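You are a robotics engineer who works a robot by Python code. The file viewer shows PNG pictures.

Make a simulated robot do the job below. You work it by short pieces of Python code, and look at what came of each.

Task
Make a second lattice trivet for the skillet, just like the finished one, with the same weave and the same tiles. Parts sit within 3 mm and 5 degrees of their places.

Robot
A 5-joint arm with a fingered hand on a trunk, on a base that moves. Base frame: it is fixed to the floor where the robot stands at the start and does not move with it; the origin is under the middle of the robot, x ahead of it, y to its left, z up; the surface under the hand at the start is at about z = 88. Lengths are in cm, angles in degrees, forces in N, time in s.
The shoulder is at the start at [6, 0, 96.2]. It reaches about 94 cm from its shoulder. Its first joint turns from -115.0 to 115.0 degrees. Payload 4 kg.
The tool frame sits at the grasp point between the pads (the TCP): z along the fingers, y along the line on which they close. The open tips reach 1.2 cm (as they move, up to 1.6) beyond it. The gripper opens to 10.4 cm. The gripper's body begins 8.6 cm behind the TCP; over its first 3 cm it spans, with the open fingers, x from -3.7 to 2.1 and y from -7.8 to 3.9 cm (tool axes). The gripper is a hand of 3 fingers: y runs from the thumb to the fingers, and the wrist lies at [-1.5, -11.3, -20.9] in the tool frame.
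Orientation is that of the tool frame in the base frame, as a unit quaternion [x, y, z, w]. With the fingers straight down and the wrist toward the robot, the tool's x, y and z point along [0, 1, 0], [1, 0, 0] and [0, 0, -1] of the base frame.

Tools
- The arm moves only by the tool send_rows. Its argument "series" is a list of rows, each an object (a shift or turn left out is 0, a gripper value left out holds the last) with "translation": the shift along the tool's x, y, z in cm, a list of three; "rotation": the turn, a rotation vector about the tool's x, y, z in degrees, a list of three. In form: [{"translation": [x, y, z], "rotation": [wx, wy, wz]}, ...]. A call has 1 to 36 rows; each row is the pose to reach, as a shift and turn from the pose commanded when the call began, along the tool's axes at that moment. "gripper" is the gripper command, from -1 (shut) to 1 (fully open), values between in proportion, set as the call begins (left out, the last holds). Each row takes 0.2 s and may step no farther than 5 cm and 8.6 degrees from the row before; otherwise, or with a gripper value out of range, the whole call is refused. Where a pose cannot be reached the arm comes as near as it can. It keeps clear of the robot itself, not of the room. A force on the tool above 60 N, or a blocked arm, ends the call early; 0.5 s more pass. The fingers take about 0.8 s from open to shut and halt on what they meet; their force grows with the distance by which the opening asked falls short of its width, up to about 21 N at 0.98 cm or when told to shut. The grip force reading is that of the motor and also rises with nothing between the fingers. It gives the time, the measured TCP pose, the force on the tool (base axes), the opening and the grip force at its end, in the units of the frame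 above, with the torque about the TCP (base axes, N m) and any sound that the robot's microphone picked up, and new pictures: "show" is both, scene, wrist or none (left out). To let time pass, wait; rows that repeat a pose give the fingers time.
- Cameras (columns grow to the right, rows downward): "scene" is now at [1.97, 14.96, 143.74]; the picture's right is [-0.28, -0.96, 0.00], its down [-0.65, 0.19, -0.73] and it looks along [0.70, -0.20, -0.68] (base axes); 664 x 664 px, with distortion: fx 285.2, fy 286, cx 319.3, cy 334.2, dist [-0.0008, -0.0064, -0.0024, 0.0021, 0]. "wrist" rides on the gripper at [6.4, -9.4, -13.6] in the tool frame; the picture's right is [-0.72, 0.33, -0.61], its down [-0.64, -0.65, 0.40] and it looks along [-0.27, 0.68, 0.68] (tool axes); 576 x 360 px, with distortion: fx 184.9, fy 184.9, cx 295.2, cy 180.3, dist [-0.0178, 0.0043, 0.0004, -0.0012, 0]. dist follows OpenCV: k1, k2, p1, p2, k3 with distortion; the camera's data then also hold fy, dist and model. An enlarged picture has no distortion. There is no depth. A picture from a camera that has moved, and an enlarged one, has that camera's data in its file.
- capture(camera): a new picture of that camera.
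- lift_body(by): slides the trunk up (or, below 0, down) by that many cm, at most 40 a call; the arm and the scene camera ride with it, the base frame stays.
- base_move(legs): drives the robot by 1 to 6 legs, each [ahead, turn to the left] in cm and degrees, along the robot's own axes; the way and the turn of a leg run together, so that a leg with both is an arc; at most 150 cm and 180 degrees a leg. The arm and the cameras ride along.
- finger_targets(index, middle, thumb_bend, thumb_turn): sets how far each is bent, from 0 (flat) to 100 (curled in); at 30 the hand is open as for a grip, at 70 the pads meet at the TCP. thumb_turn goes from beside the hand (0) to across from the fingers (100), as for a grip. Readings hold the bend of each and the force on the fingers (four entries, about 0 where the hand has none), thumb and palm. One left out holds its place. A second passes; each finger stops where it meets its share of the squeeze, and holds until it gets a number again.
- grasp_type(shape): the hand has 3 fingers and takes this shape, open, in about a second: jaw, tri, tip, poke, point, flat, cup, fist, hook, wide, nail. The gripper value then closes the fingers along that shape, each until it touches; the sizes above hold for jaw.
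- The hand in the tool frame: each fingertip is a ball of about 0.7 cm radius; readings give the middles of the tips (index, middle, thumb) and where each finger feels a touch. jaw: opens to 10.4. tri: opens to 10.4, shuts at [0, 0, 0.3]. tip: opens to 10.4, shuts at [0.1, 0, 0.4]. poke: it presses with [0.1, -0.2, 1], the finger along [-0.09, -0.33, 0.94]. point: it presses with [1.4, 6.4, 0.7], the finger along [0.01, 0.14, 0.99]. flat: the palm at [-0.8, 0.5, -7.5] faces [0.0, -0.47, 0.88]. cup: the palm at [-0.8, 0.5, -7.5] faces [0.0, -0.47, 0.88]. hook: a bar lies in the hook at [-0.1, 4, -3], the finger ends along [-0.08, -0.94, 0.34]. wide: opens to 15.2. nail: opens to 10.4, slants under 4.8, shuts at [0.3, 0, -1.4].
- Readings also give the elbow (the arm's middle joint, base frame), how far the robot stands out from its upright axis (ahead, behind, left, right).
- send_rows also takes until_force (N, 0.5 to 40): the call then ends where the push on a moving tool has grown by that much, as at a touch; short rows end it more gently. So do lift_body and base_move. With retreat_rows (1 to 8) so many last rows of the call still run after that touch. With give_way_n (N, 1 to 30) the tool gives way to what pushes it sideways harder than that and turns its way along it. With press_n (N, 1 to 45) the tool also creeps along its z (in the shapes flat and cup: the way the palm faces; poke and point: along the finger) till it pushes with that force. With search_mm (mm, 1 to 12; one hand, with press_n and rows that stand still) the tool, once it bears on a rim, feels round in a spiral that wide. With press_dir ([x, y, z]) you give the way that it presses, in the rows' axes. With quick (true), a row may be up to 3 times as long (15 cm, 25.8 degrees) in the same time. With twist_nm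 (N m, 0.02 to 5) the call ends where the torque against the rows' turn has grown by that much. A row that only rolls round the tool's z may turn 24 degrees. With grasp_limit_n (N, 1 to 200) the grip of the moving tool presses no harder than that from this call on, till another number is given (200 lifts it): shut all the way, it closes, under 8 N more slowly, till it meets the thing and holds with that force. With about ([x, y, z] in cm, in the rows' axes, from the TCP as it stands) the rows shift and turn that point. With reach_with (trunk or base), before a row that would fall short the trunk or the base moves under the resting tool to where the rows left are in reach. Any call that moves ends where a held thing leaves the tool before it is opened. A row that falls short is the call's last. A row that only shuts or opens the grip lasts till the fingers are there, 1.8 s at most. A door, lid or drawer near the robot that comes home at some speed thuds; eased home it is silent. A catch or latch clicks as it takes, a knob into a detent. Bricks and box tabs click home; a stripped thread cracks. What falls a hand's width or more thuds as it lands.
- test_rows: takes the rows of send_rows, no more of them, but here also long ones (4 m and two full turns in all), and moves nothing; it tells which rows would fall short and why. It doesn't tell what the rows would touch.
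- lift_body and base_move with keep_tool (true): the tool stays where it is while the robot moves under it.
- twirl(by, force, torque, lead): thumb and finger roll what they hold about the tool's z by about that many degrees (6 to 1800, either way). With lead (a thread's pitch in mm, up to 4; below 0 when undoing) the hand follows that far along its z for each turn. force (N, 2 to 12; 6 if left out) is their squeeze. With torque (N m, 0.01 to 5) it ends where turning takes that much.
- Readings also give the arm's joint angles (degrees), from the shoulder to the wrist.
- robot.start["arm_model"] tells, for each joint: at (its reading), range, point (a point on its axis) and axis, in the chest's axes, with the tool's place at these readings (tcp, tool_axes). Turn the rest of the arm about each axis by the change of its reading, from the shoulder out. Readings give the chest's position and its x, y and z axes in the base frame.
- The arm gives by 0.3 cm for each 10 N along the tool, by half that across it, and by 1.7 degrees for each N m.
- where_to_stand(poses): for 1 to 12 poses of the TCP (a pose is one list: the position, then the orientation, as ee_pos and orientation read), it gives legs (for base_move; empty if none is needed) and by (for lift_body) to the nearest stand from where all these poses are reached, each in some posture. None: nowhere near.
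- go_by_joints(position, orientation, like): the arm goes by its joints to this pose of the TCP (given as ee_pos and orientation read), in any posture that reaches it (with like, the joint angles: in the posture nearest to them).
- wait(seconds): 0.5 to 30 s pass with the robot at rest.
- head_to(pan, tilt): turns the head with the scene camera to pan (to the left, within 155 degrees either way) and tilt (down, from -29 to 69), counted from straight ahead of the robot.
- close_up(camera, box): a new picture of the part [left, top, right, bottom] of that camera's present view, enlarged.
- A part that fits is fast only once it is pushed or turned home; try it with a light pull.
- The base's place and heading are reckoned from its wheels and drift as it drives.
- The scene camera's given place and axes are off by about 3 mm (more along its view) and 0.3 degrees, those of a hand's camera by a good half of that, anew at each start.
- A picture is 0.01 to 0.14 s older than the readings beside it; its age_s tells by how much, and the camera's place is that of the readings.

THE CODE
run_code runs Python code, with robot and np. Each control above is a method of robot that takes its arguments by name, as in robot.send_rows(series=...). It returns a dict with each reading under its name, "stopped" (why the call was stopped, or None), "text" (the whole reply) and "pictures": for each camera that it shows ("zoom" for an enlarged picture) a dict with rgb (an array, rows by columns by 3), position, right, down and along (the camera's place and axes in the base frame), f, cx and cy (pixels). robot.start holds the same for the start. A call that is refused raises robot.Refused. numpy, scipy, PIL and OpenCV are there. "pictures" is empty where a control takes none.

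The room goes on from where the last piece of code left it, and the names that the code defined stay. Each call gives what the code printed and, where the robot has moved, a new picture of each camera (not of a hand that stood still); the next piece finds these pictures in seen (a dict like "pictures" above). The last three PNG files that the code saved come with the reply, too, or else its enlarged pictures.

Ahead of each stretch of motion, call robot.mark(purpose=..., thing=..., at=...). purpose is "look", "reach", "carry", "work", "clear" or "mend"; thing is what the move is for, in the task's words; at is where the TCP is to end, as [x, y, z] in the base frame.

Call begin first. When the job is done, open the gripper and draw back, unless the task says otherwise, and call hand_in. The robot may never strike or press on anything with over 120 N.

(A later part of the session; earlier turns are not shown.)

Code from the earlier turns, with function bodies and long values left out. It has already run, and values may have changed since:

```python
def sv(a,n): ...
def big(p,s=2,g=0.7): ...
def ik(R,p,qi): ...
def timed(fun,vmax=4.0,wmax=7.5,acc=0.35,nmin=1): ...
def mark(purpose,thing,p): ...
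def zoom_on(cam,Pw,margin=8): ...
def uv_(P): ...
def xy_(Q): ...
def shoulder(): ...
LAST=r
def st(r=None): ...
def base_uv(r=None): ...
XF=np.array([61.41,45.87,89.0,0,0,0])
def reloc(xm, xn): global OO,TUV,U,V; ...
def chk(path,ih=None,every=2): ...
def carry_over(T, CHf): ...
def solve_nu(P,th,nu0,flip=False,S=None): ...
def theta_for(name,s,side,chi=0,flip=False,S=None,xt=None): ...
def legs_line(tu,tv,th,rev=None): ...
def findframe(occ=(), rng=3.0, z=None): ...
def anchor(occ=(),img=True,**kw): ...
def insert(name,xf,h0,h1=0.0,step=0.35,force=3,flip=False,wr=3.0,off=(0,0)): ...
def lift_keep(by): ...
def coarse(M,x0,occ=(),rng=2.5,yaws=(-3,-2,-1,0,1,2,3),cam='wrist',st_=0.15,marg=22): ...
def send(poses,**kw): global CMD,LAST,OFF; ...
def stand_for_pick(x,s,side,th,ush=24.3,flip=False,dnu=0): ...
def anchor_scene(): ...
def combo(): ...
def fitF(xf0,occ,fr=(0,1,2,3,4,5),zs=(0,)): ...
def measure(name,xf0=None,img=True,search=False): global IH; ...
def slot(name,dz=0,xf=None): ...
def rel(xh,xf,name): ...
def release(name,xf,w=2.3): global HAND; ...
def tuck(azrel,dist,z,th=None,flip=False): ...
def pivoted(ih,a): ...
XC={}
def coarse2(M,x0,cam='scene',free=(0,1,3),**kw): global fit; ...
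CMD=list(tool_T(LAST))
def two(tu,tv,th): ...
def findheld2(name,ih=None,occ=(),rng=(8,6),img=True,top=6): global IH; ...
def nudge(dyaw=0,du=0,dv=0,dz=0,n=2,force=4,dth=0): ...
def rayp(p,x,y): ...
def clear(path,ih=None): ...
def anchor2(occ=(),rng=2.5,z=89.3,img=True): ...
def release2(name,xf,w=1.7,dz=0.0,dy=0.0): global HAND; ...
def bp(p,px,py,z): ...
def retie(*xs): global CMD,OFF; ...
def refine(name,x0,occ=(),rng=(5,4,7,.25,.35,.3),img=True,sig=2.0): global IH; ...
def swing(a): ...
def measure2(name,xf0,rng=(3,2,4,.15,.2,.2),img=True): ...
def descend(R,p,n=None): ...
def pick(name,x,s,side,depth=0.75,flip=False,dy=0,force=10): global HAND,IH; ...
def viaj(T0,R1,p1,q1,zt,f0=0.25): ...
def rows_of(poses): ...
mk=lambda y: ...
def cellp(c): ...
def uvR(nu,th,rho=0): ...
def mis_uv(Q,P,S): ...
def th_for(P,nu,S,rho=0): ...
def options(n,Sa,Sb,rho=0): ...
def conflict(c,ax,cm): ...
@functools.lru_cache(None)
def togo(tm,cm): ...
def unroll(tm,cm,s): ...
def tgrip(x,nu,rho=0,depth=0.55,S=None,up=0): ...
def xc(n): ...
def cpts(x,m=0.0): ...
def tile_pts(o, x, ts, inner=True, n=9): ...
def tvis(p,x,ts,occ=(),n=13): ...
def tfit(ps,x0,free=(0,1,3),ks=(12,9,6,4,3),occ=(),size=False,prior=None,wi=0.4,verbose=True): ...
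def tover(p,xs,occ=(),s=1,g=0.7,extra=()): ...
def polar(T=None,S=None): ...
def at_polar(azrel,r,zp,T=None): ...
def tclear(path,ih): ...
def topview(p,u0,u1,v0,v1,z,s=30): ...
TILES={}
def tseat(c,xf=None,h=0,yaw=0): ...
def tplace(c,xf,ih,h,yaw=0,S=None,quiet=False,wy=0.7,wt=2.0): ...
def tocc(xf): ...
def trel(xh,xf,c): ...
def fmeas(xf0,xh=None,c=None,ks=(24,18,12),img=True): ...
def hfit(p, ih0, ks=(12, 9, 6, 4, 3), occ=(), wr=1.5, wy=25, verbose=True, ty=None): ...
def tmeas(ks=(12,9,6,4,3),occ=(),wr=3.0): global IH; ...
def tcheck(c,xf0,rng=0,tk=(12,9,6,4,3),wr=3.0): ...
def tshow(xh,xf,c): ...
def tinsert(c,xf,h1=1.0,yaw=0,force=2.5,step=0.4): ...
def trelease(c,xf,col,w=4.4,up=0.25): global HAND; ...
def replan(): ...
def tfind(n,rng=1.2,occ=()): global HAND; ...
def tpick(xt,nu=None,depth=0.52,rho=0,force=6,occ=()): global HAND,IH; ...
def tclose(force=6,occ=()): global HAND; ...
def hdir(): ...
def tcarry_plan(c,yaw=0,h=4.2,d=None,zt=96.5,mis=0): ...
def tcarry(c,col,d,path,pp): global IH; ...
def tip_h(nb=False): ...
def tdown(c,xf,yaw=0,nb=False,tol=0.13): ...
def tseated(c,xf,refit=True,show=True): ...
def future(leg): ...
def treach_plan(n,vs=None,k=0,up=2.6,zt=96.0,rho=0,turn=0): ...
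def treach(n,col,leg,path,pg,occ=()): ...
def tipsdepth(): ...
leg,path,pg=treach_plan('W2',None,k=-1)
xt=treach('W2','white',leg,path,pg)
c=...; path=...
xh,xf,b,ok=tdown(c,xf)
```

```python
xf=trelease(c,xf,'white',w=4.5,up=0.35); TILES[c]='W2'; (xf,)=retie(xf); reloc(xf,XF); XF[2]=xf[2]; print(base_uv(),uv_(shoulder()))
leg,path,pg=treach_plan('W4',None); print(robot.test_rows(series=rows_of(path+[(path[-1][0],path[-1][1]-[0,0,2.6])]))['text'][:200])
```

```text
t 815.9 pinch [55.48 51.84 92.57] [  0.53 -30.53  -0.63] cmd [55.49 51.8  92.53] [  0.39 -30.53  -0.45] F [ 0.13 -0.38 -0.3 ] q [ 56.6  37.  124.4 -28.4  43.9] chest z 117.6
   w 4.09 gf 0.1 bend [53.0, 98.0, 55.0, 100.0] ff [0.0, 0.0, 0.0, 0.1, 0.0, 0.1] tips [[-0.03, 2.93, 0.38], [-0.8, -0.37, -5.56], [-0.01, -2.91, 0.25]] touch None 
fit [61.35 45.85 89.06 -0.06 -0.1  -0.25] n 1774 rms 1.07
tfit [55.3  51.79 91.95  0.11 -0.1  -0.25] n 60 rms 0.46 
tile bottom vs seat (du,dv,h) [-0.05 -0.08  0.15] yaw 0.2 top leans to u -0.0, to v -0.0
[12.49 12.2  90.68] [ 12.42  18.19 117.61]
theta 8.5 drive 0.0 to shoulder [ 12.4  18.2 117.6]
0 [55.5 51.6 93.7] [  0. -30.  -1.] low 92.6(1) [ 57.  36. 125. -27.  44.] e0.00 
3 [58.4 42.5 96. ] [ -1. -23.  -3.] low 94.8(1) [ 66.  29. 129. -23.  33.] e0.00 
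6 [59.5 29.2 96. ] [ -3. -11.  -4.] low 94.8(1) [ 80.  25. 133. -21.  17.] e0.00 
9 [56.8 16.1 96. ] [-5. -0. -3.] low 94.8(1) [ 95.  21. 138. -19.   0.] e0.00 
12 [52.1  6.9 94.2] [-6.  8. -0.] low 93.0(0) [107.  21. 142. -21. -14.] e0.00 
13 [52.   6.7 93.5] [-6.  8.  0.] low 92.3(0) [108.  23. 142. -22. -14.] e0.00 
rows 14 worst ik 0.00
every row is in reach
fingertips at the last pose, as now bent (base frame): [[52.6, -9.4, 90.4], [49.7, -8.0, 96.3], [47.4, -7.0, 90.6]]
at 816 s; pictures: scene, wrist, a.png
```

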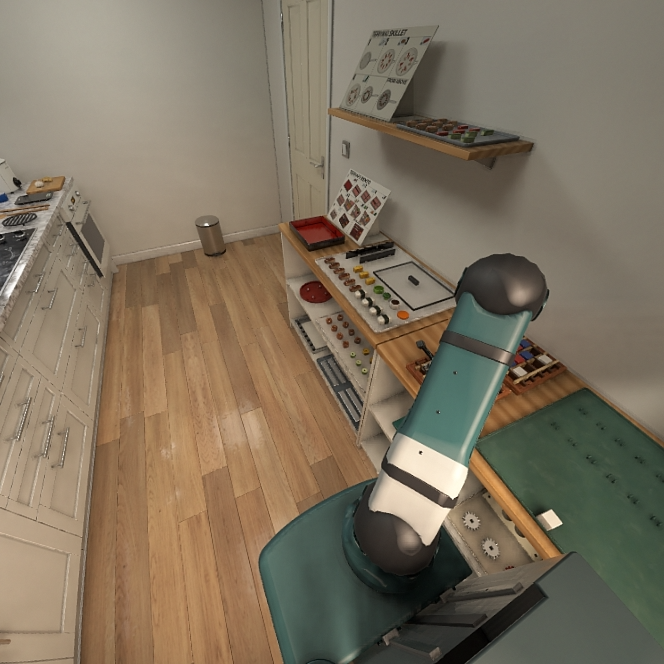

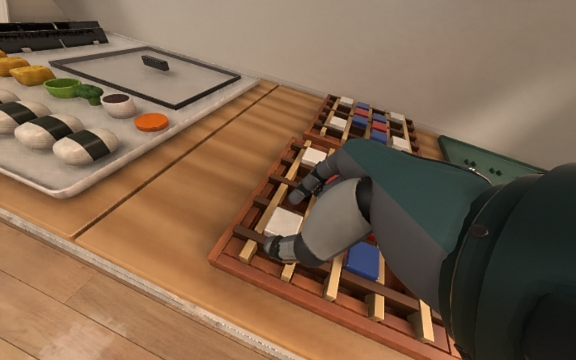

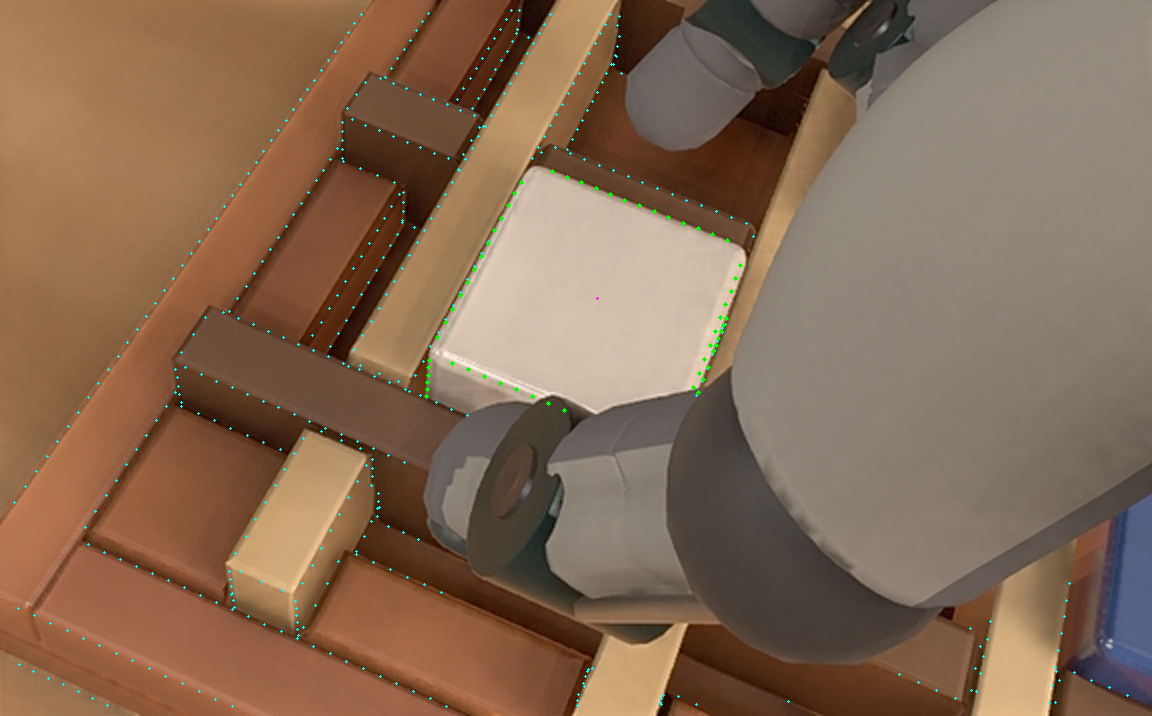

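```python
xt=treach('W4','white',leg,path,pg)
```

```text
t 819.2 pinch [51.78  6.58 93.07] [-5.95  8.41  0.04] cmd [51.97  6.66 93.11] [-5.96  8.49  0.  ] F [0.81 1.02 0.  ] q [107.8  22.4 141.6 -21.8 -14. ] chest z 117.6
   w 4.42 gf 0.0 bend [52.0, 93.0, 53.0, 100.0] ff [0.0, 0.1, 0.1, 0.1, 0.0, 0.0] tips [[-0.03, 2.93, 0.38], [-0.8, -0.38, -4.82], [0.08, -3.01, 0.31]] touch None 
tfit [52.08  6.74 91.06 -5.26  0.    0.  ] n 108 rms 0.43 
   score 0.211, off the survey by [0.17 0.09 0.08 0.7 ]
at 819 s; pictures: scene, wrist, a.png
```

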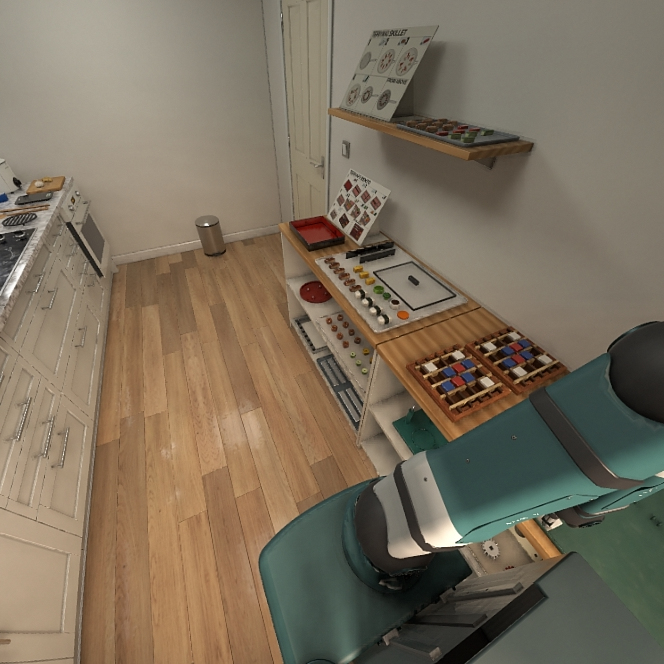

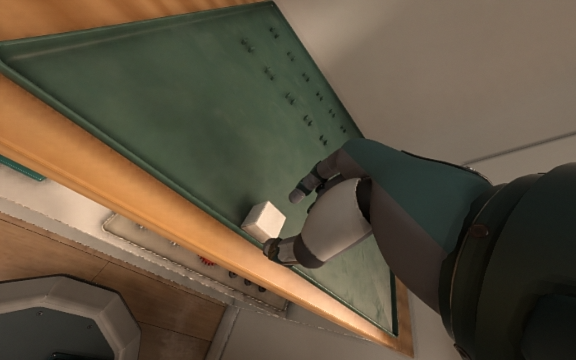

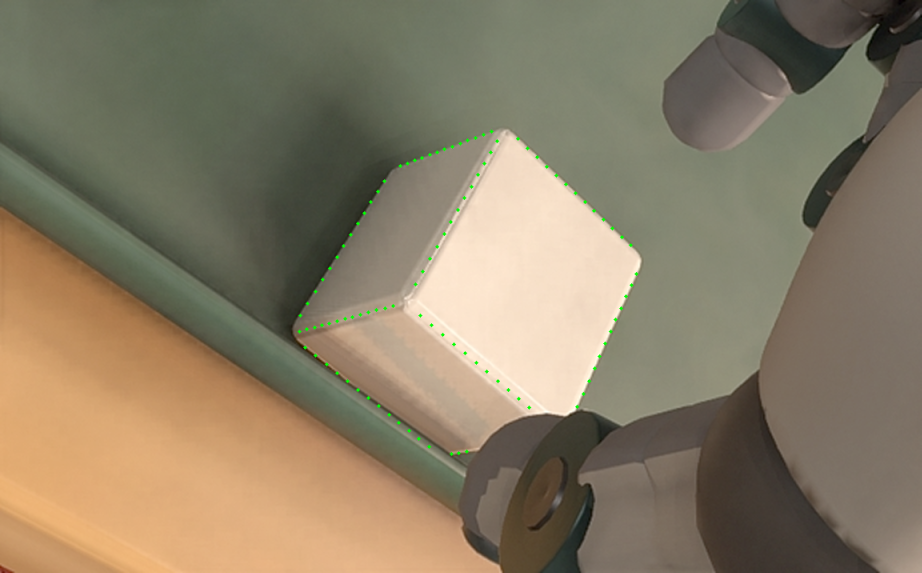

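```python
ok=tpick(xt,depth=0.54); print(ok); tipsdepth()
if ok:
    c=(-6,-6); d,path,pp=tcarry_plan(c,mis=-1.5,h=4.4)
```

```text
theta 8.9
tfit [52.11  6.8  91.06 -5.    0.    0.  ] n 100 rms 0.62 
pinch from the top centre (closing, across, up) [-0.02 -0.06 -0.54]
t 822.3 pinch [52.11  6.54 90.48] [-5.29  8.91  0.15] cmd [52.13  6.74 90.55] [-5.26  8.85  0.  ] F [0.04 0.17 0.38] q [107.7  27.8 140.6 -26.1 -14.6] chest z 117.6
   w 2.76 gf 5.2 bend [60.0, 96.0, 59.0, 100.0] ff [5.7, 0.0, 0.0, 0.0, 5.6, 0.1] tips [[0.08, 1.87, 0.4], [-0.8, -0.31, -5.18], [0.0, -2.2, 0.41]] touch [[0.04, 1.49, 0.39], None, [0.05, -1.59, 0.3]] 
in hand [ 0.01 -0.15 -0.25] turned [-0.8 -0.   0.1] tips off centre -0.03 rms 0.45 n 84
[52.    6.85 91.14 -4.93 -0.8  -0.04]
True
tips from the top centre [array([ 2.01, -0.04, -0.68]), array([-2.06, -0.1 , -0.62])]
misfit -1.50 -> yaw, pitch, roll [ 0.1 -0.1  0.7] hand [-0.3  8.1  0.7]
drive 29.4 to shoulder [ 12.1  47.6 117.6]
0 [52.1  6.8 91.5] [-5.  9.  0.] low 90.3(0) [107.  27. 141. -26. -15.] e0.00 
2 [52.5  7.  96. ] [-5.  9.  0.] low 94.9(0) [107.  18. 141. -17. -14.] e0.00 
4 [55.6 10.  96.4] [-1.  8.  1.] low 95.3(0) [102.  20. 136. -13. -14.] e0.00 
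5 [55.9 10.4 96.1] [-0.  8.  1.] low 94.9(0) [102.  20. 136. -13. -14.] e0.00 
rows 6 worst ik 0.00
[89.  90.7 93.5 94.  93.9 93.6]
at 822 s; pictures: scene, wrist, a.png
```

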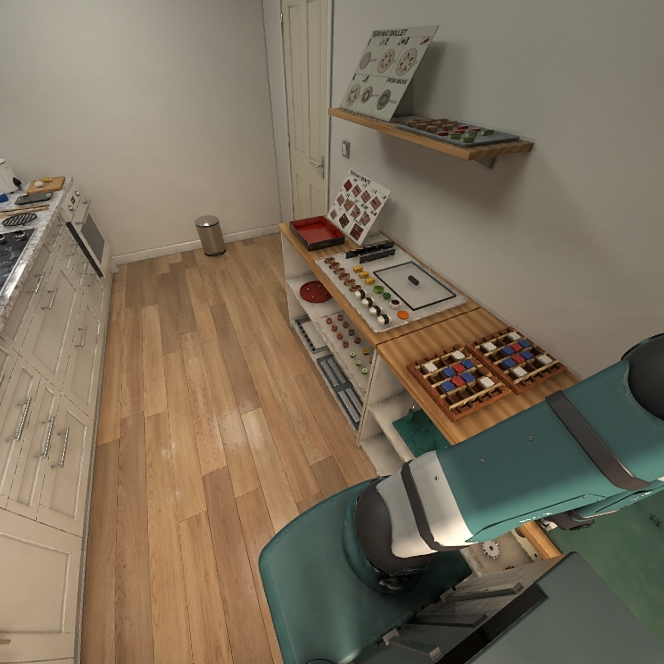

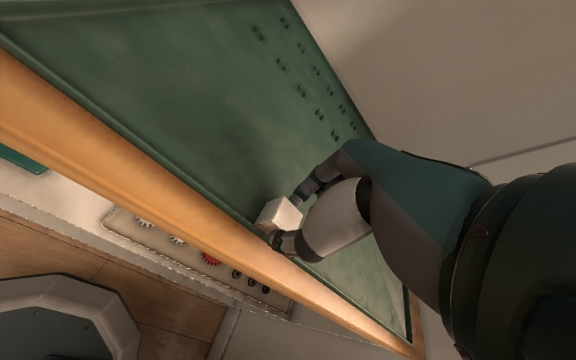

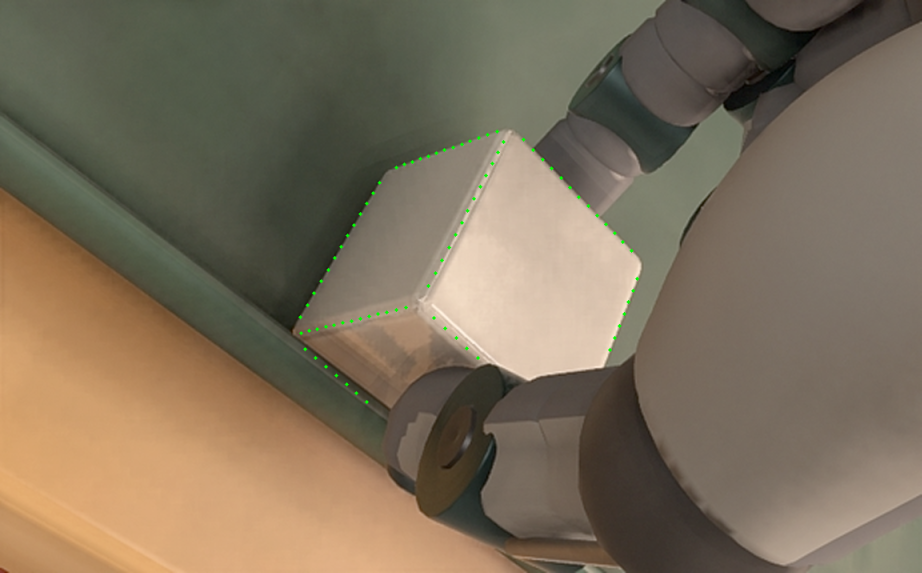

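```python
xh,xf,b=tcarry(c,'white',d,path,pp)
```

```text
drive None 826.0 [23.57, 38.21, 71.4] [11.94 41.5  90.42] 
t 826.0 pinch [55.23 39.18 95.7 ] [-0.69  8.15  0.96] cmd [55.33 39.18 95.91] [-0.6   8.24  0.89] F [ 0.89 -0.12 -0.7 ] q [102.   20.3 135.7 -12.9 -13.8] chest z 117.7
   w 2.76 gf 6.2 bend [60.0, 100.0, 59.0, 100.0] ff [5.8, 0.0, 0.0, 0.0, 5.8, 0.1] tips [[0.08, 1.87, 0.4], [-0.8, -0.3, -5.93], [0.0, -2.2, 0.41]] touch [[0.03, 1.46, 0.4], None, [0.04, -1.58, 0.25]] 
in hand [ 0.03 -0.17 -0.27] turned [-0.6 -0.2 -0.2] tips off centre -0.01 rms 0.37 n 83
coarse 0.0258 -0.14 -0.48 0
fit [61.26 45.35 89.28 -0.02  0.    0.  ] n 2997 rms 0.73
fit [61.26 45.34 89.29 -0.1  -0.24 -0.25] n 3612 rms 0.94
tile bottom vs seat (du,dv,h) [-0.04 -0.05  4.46] yaw 0.1 top leans to u -0.2, to v -0.6
at 826 s; pictures: scene, wrist, a.png
```

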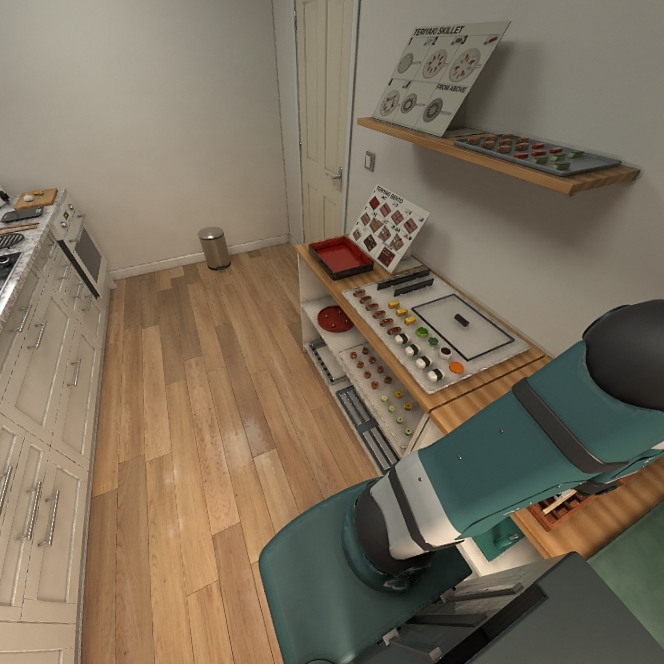

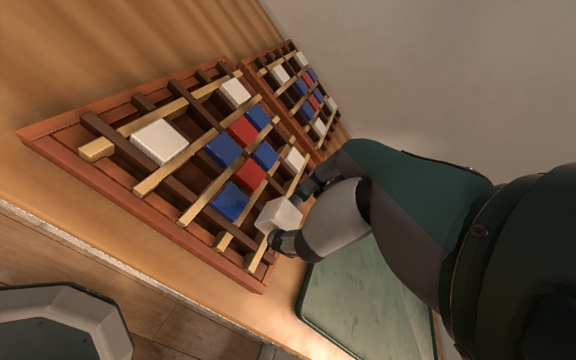

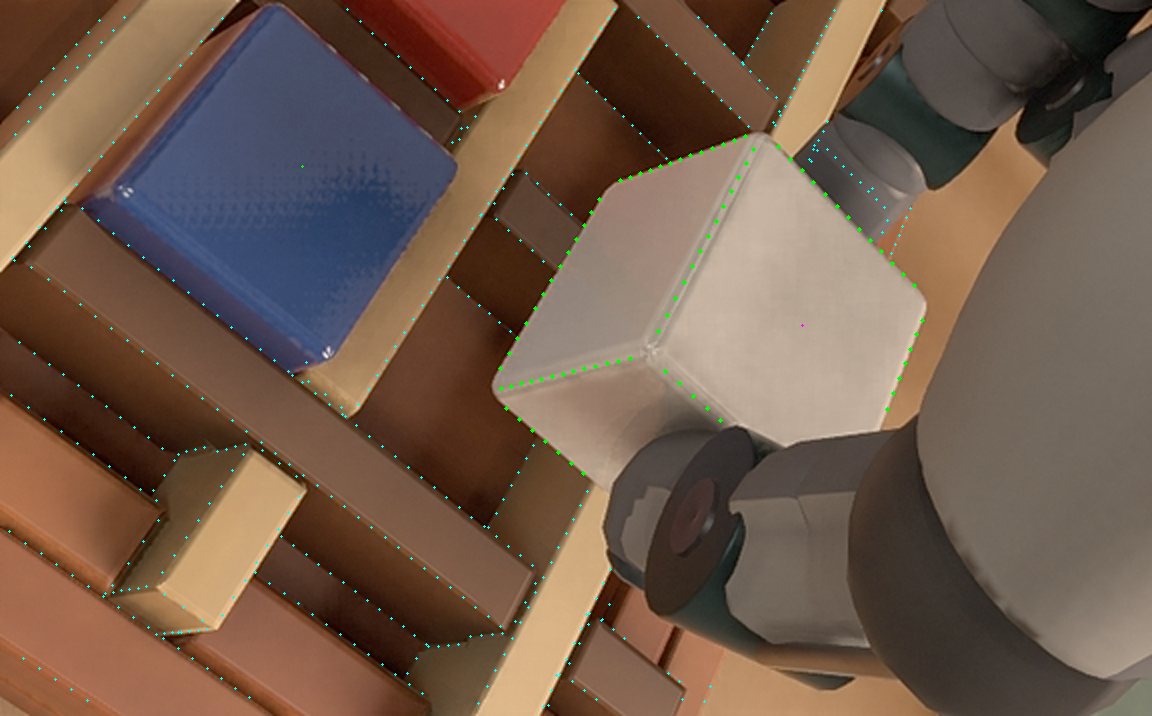

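```python
xh,xf,b,ok=tdown(c,xf); print(ok)
```

```text
misfit -1.58 -> yaw, pitch, roll [ 0.1 -0.1  0.7] hand [-0.7  8.1  1. ]
in hand [ 0.03 -0.17 -0.28] turned [0. 0. 0.] tips off centre -0.01 rms 0.34 n 84
fit [61.23 45.24 89.24 -0.19 -0.12 -0.14] n 3162 rms 1.00
tile bottom vs seat (du,dv,h) [0.04 0.1  2.35] yaw 0.1 top leans to u -0.3, to v -0.6
tips meet at h 0.89
misfit -1.28 -> yaw, pitch, roll [ 0.  -0.1  0.6] hand [-0.7  8.2  1.1]
t 828.9 pinch [55.39 39.32 92.32] [-0.63  8.16  0.97] cmd [55.36 39.12 92.45] [-0.75  8.18  1.09] F [-0.76  0.37 -0.2 ] q [102.1  26.5 135.2 -18.5 -13.8] chest z 117.57
   w 2.76 gf 5.9 bend [60.0, 100.0, 59.0, 100.0] ff [5.9, 0.0, 0.0, 0.0, 5.8, 0.0] tips [[0.08, 1.87, 0.4], [-0.8, -0.3, -5.93], [0.0, -2.2, 0.41]] touch [[0.05, 1.44, 0.34], None, [-0.03, -1.63, 0.29]] 
in hand [ 0.05 -0.21 -0.32] turned [ 0.3  0.3 -0.1] tips off centre 0.03 rms 0.41 n 59
fit [61.21 45.23 89.23 -0.24  0.01 -0.1 ] n 2915 rms 1.02
tile bottom vs seat (du,dv,h) [-0.03  0.05  1.08] yaw 0.1 top leans to u 0.1, to v -0.9
True
at 829 s; pictures: scene, wrist, a.png
```

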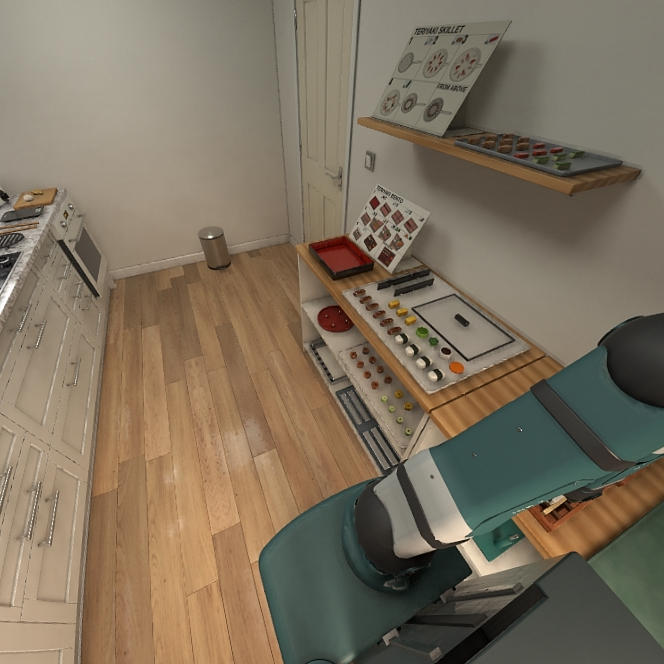

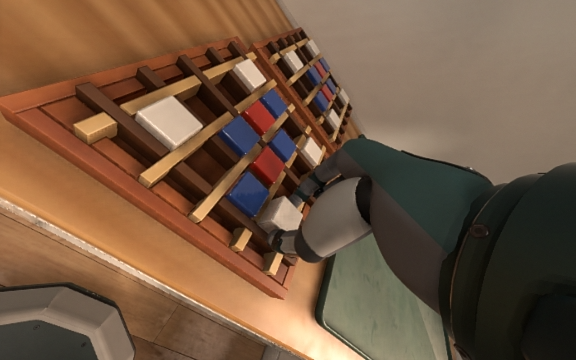

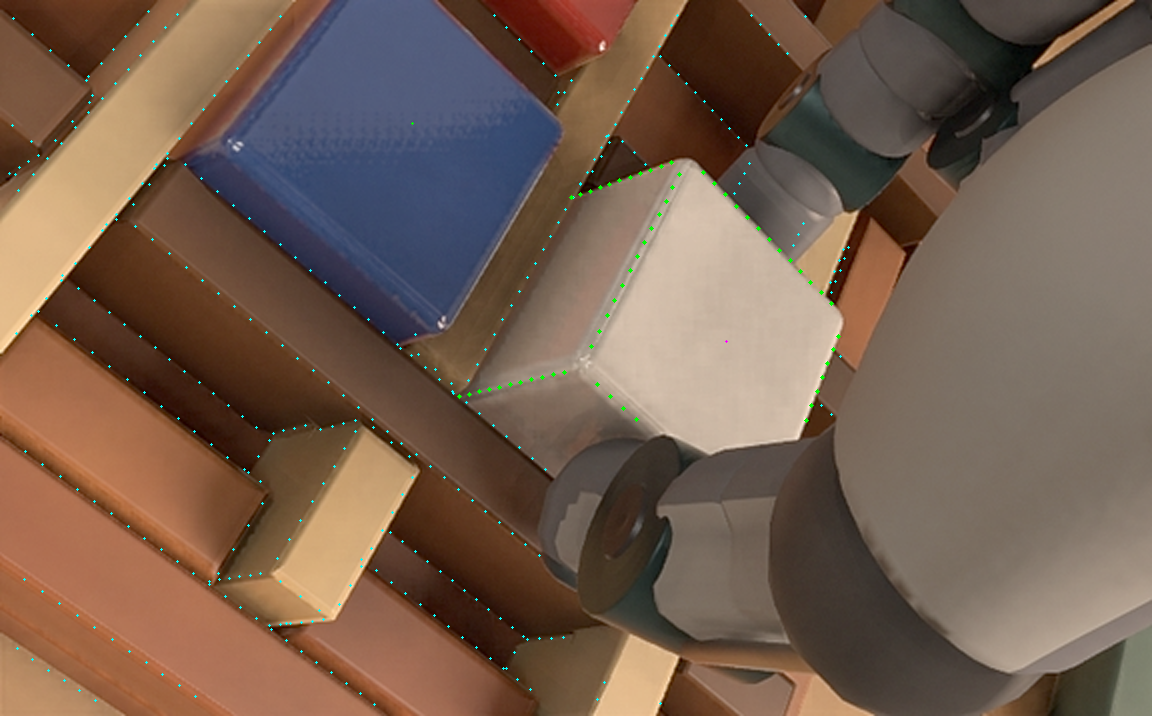

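```python
xf=trelease(c,xf,'white',w=4.5,up=0.25); TILES[c]='W4'
for k,n in TILES.items():
    print(n,k,end=' ')
    try: tseated(k,xf,refit=False,show=False)
    except Exception as e: print('not seen',e)
```

```text
t 829.7 pinch [55.35 39.28 92.57] [-0.63  8.16  0.97] cmd [55.36 39.12 92.7 ] [-0.75  8.18  1.09] F [0.18 0.7  0.1 ] q [102.1  26.1 135.2 -18.1 -13.8] chest z 117.57
   w 3.9 gf 0.1 bend [54.0, 99.0, 55.0, 100.0] ff [0.0, 0.0, 0.0, 0.1, 0.0, 0.0] tips [[-0.05, 2.66, 0.41], [-0.81, -0.5, -5.61], [-0.01, -2.81, 0.33]] touch None 
fit [61.2  45.24 89.25 -0.23  0.08 -0.09] n 3073 rms 1.03
tfit [55.14 39.2  92.07  0.26  0.08 -0.09] n 59 rms 0.66 
tile bottom vs seat (du,dv,h) [-0.04 -0.07  0.03] yaw 0.5 top leans to u -0.0, to v 0.0
R1 (2, 2) tfit [63.16 47.27 92.06 -0.31  0.08 -0.09] n 65 rms 1.04 
tile bottom vs seat (du,dv,h) [-0.05  0.04  0.04] yaw -0.1 top leans to u 0.0, to v -0.0
B1 (-6, -2) tfit [55.05 43.2  92.11  0.55  0.08 -0.09] n 73 rms 0.85 
tile bottom vs seat (du,dv,h) [-0.14 -0.07  0.07] yaw 0.8 top leans to u -0.0, to v 0.0
B3 (2, -2) tfit [63.16 43.2  92.02 -0.04  0.08 -0.09] n 71 rms 0.79 
tile bottom vs seat (du,dv,h) [-0.03 -0.03 -0.01] yaw 0.2 top leans to u -0.0, to v 0.0
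B4 (-2, 2) tfit [59.23 47.2  92.1  -0.3   0.08 -0.09] n 66 rms 0.86 
tile bottom vs seat (du,dv,h) [ 0.01 -0.05  0.08] yaw -0.1 top leans to u 0.0, to v -0.0
W3 (6, -6) tfit [67.27 39.17 91.91  0.12  0.08 -0.09] n 68 rms 0.51 
tile bottom vs seat (du,dv,h) [ 0.09 -0.04 -0.12] yaw 0.4 top leans to u -0.0, to v 0.0
B2 (6, 2) tfit [67.15 47.17 92.05  1.6   0.08 -0.09] n 63 rms 0.88 
tile bottom vs seat (du,dv,h) [-0.06 -0.05  0.03] yaw 1.8 top leans to u -0.0, to v 0.0
R2 (-2, -2) tfit [59.29 43.22 91.99 -0.03  0.08 -0.09] n 74 rms 0.73 
tile bottom vs seat (du,dv,h) [ 0.1  -0.03 -0.04] yaw 0.2 top leans to u -0.0, to v 0.0
W1 (6, 6) tfit [67.12 51.27 92.03 -0.42  0.08 -0.09] n 73 rms 0.92 
tile bottom vs seat (du,dv,h) [-0.11  0.05  0.02] yaw -0.2 top leans to u 0.0, to v -0.0
W2 (-6, 6) tfit [55.18 51.16 92.15  0.1   0.08 -0.09] n 72 rms 0.51 
tile bottom vs seat (du,dv,h) [-0.05 -0.11  0.12] yaw 0.3 top leans to u -0.0, to v 0.0
W4 (-6, -6) tfit [55.14 39.2  92.07  0.23  0.08 -0.09] n 59 rms 0.63 
tile bottom vs seat (du,dv,h) [-0.04 -0.07  0.03] yaw 0.5 top leans to u -0.0, to v 0.0
at 830 s; pictures: scene, wrist, a.png
```

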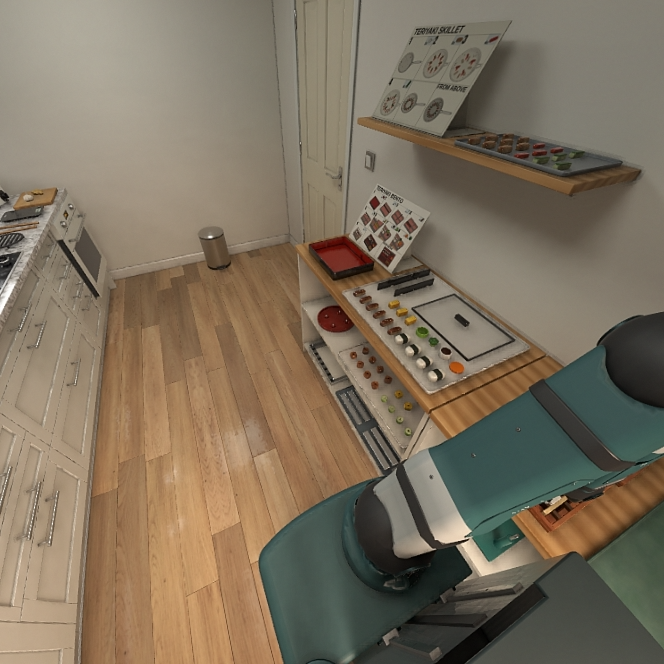

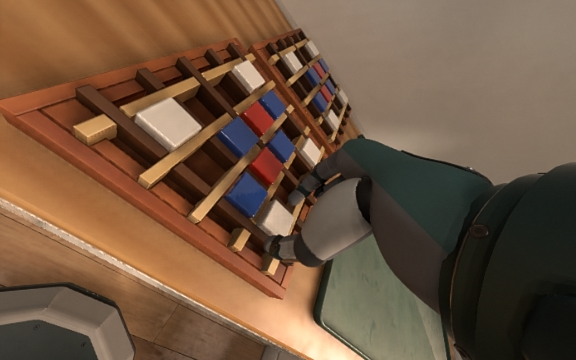

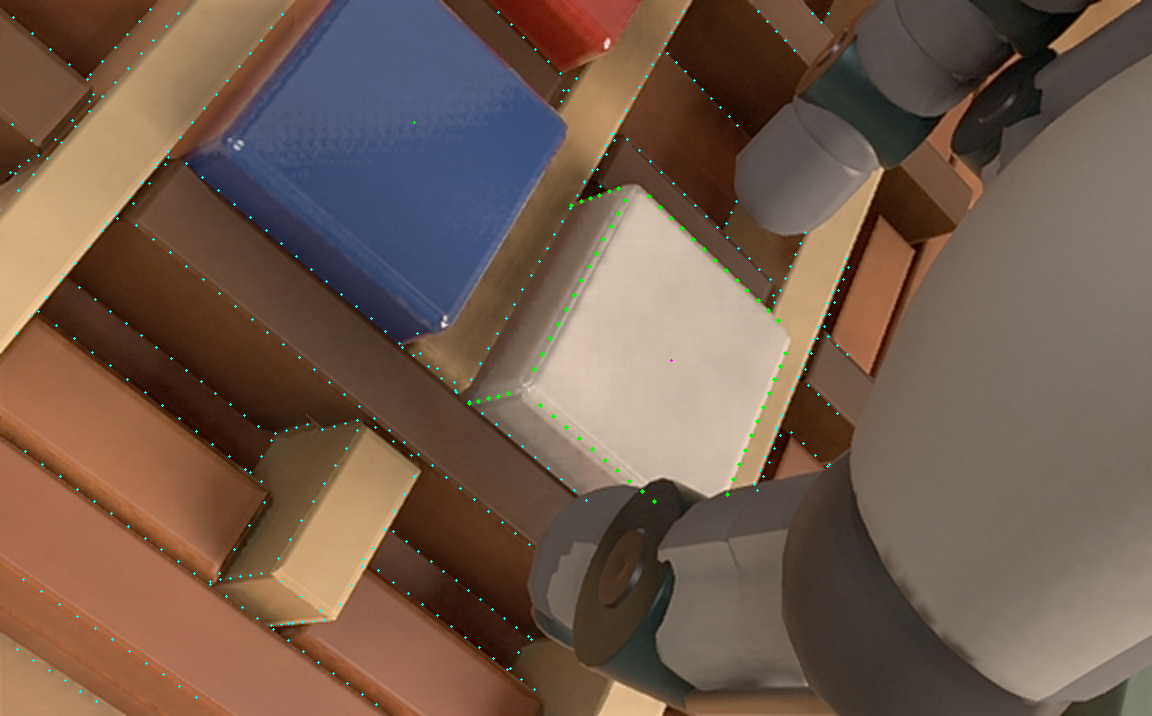

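```python
pW=zoom_on('wrist',cpts(tseat((-6,6),xf),1.6),4); sv(big(pW,1.6,0.7),'c.png')
(xf,)=retie(xf); reloc(xf,XF); XF[2]=xf[2]
Re,pe=at_polar(-28,34,105.0)
path=timed(viaj(CMD,Re,pe,ik(Re,pe,np.array(LAST['joint angles'])-[74,0,0,0,0,0,0])[0],zt=105.0,f0=0.3),vmax=4.6,wmax=8); chk(path)
print(robot.test_rows(series=rows_of(path))['text'][:120])
```

```text
0 [55.6 39.8 93.6] [-1.  8.  1.] low 92.4(0) [102.  25. 135. -17. -14.] e0.00 
2 [55.9 41.1 99.2] [1. 8. 1.] low 98.0(0) [100.  15. 135.  -7. -14.] e0.00 
4 [ 56.7  47.8 104.4] [10.  8.  1.] low 103.3(0) [ 92.   8. 133.   2. -14.] e0.00 
6 [ 56.2  56.4 105. ] [21.  8.  1.] low 103.8(0) [ 81.   7. 132.   4. -14.] e0.00 
8 [ 54.   64.8 105. ] [32.  8.  1.] low 103.8(0) [ 69.   8. 132.   4. -14.] e0.00 
10 [ 50.1  72.6 105. ] [43.  8.  1.] low 103.8(0) [ 58.   8. 132.   4. -14.] e0.00 
12 [ 44.7  79.5 105. ] [54.  8.  1.] low 103.8(0) [ 47.   8. 132.   4. -14.] e0.00 
14 [ 38.   85.1 105. ] [65.  8.  1.] low 103.8(0) [ 36.   8. 132.   4. -14.] e0.00 
16 [ 32.9  88.  105. ] [73.  8.  1.] low 103.8(0) [ 29.   8. 132.   4. -14.] e0.00 
17 [ 32.3  88.3 105. ] [74.  8.  1.] low 103.8(0) [ 28.   8. 132.   4. -14.] e0.00 
rows 18 worst ik 0.00
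every row is in reach
fingertips at the last pose, as now bent (base frame): [[59.8, 77.3, 104.6], [58.0, 74.9, 110.7],
at 830 s; pictures: scene, wrist, c.png
```

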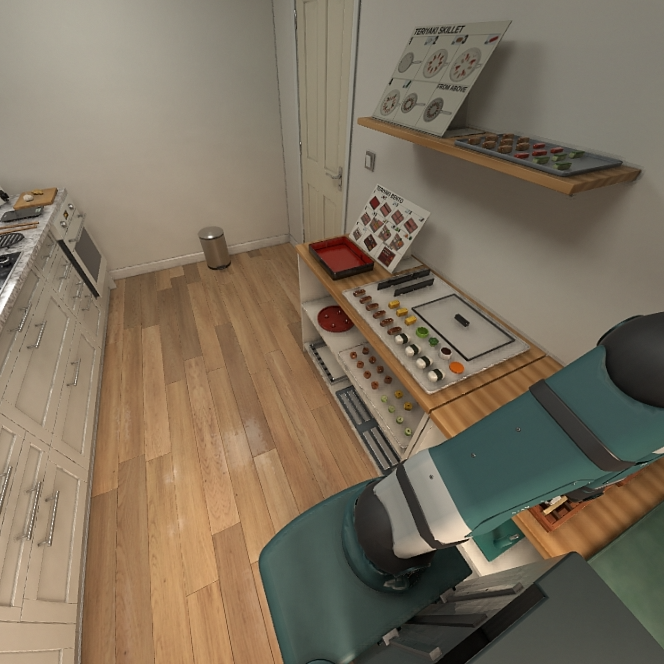

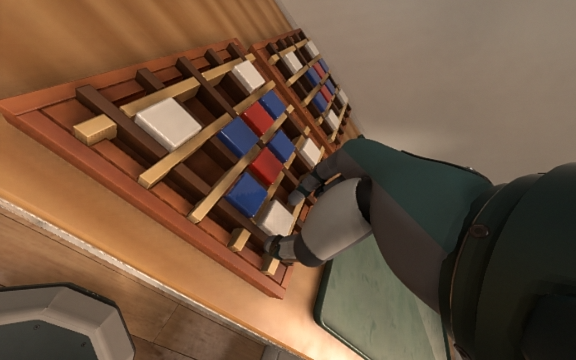

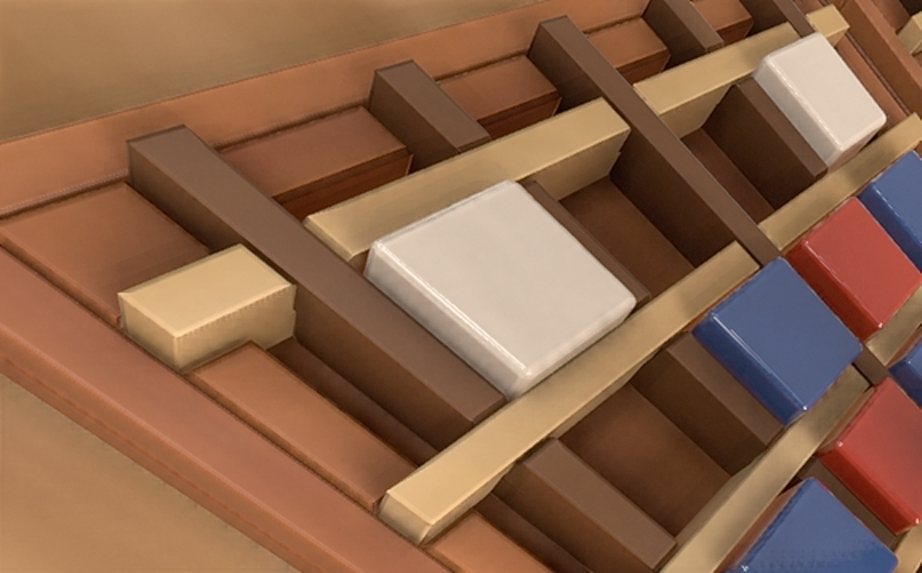

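```python
mark('clear','trivet',pe)
r=send(path,gripper=1); st()
M=combo(); xs_,ps_=coarse2(M,XF*[1,1,0,1,1,1]+[0,0,89.4,0,0,0],occ=tocc(XF),rng=1.2,st_=0.2,marg=10,yaws=(-1,0,1))
Pm=xy_([[u_,v_,91] for u_ in(72,98) for v_ in(33,59)]); pm_=zoom_on('scene',Pm,4)
Pn=xy_([[u_,v_,91] for u_ in(48.5,74.5) for v_ in(33,59)]); pn_=zoom_on('scene',Pn,4)
sv(np.hstack([topview(pm_,72,98,33,59,91.8,25),topview(pn_,48.5,74.5,33,59,91.8,25)]),'a.png'); sv(big(pn_,1.7,0.7),'b.png'); sv(big(pm_,1.7,0.7),'c.png')
```

```text
t 833.9 pinch [ 32.37  88.2  104.82] [73.58  8.34  1.17] cmd [ 32.34  88.27 104.65] [73.58  8.22  0.99] F [-0.42  0.28 -0.3 ] q [ 28.1   7.5 131.9   4.  -14. ] chest z 117.57
   w 9.12 gf 0.1 bend [31.0, 93.0, 34.0, 97.0] ff [0.1, 0.1, 0.0, 0.0, 0.1, 0.0] tips [[-0.01, 5.74, 0.26], [-0.89, -0.46, -4.71], [-0.01, -5.93, 0.17]] touch None 
coarse 0.0268 -0.2 -0.4 0
fit [61.22 45.41 89.4   0.24  0.    0.  ] n 3832 rms 0.91
at 837 s; pictures: scene, wrist, a.png, b.png, c.png
```

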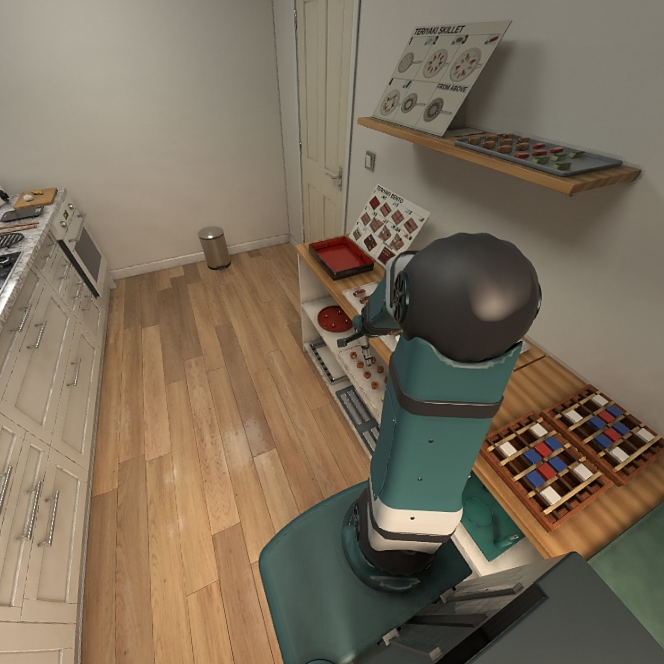

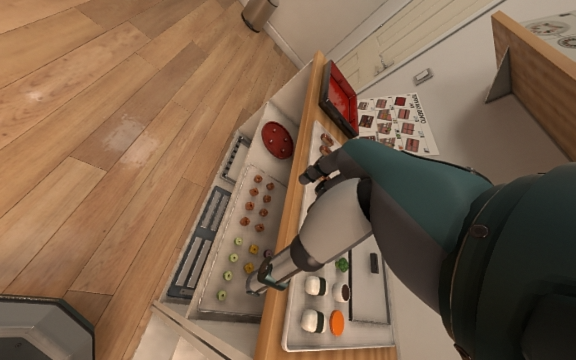

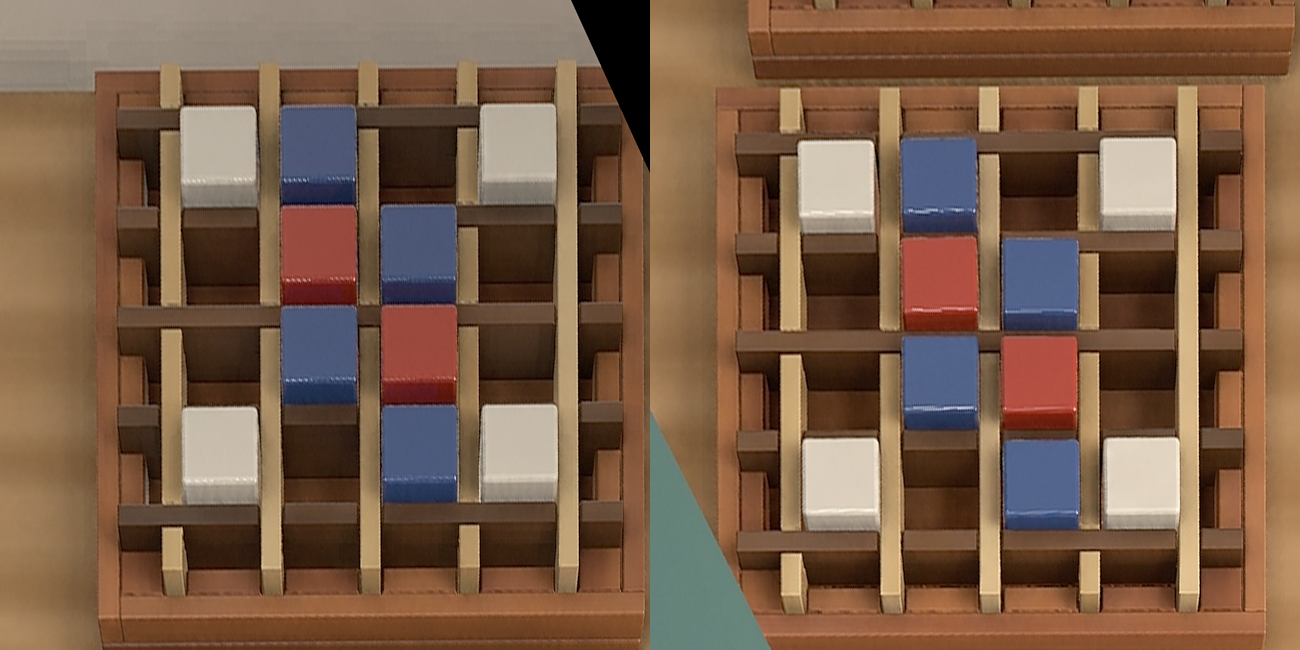

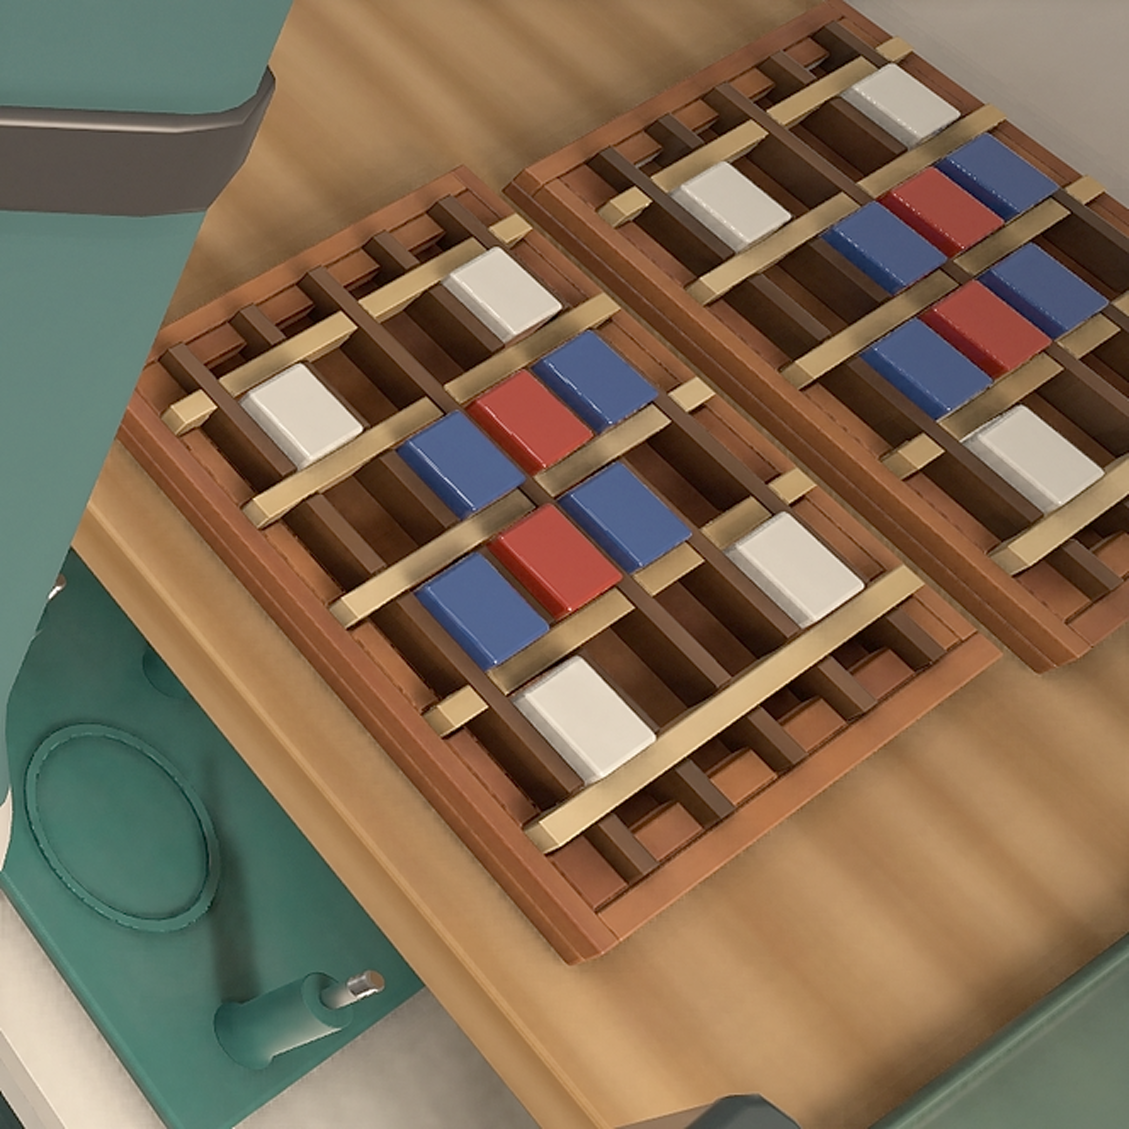

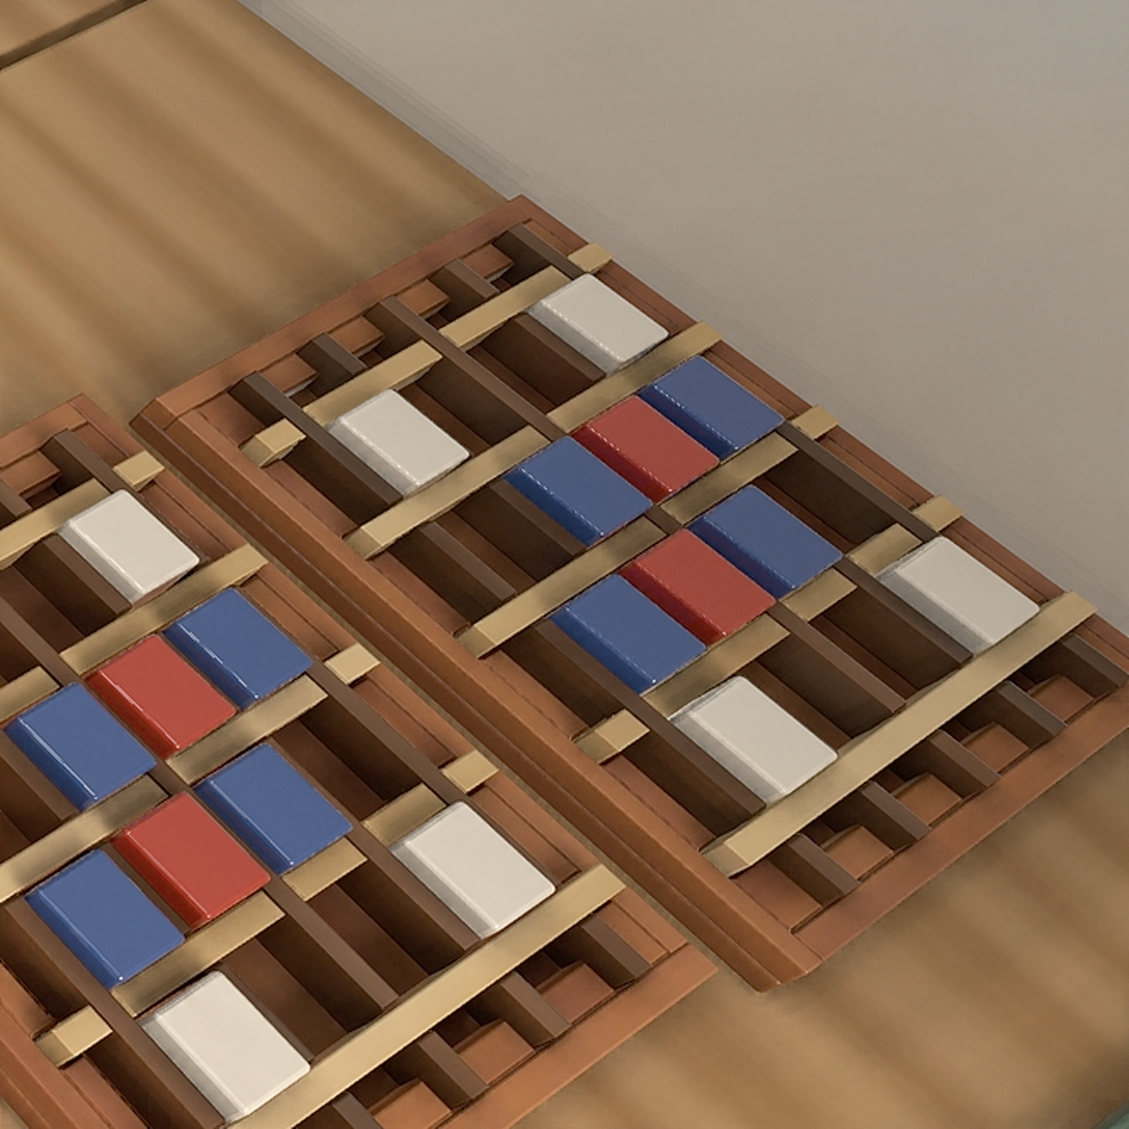

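Request:
hand_in()

```text
Handed in.
```

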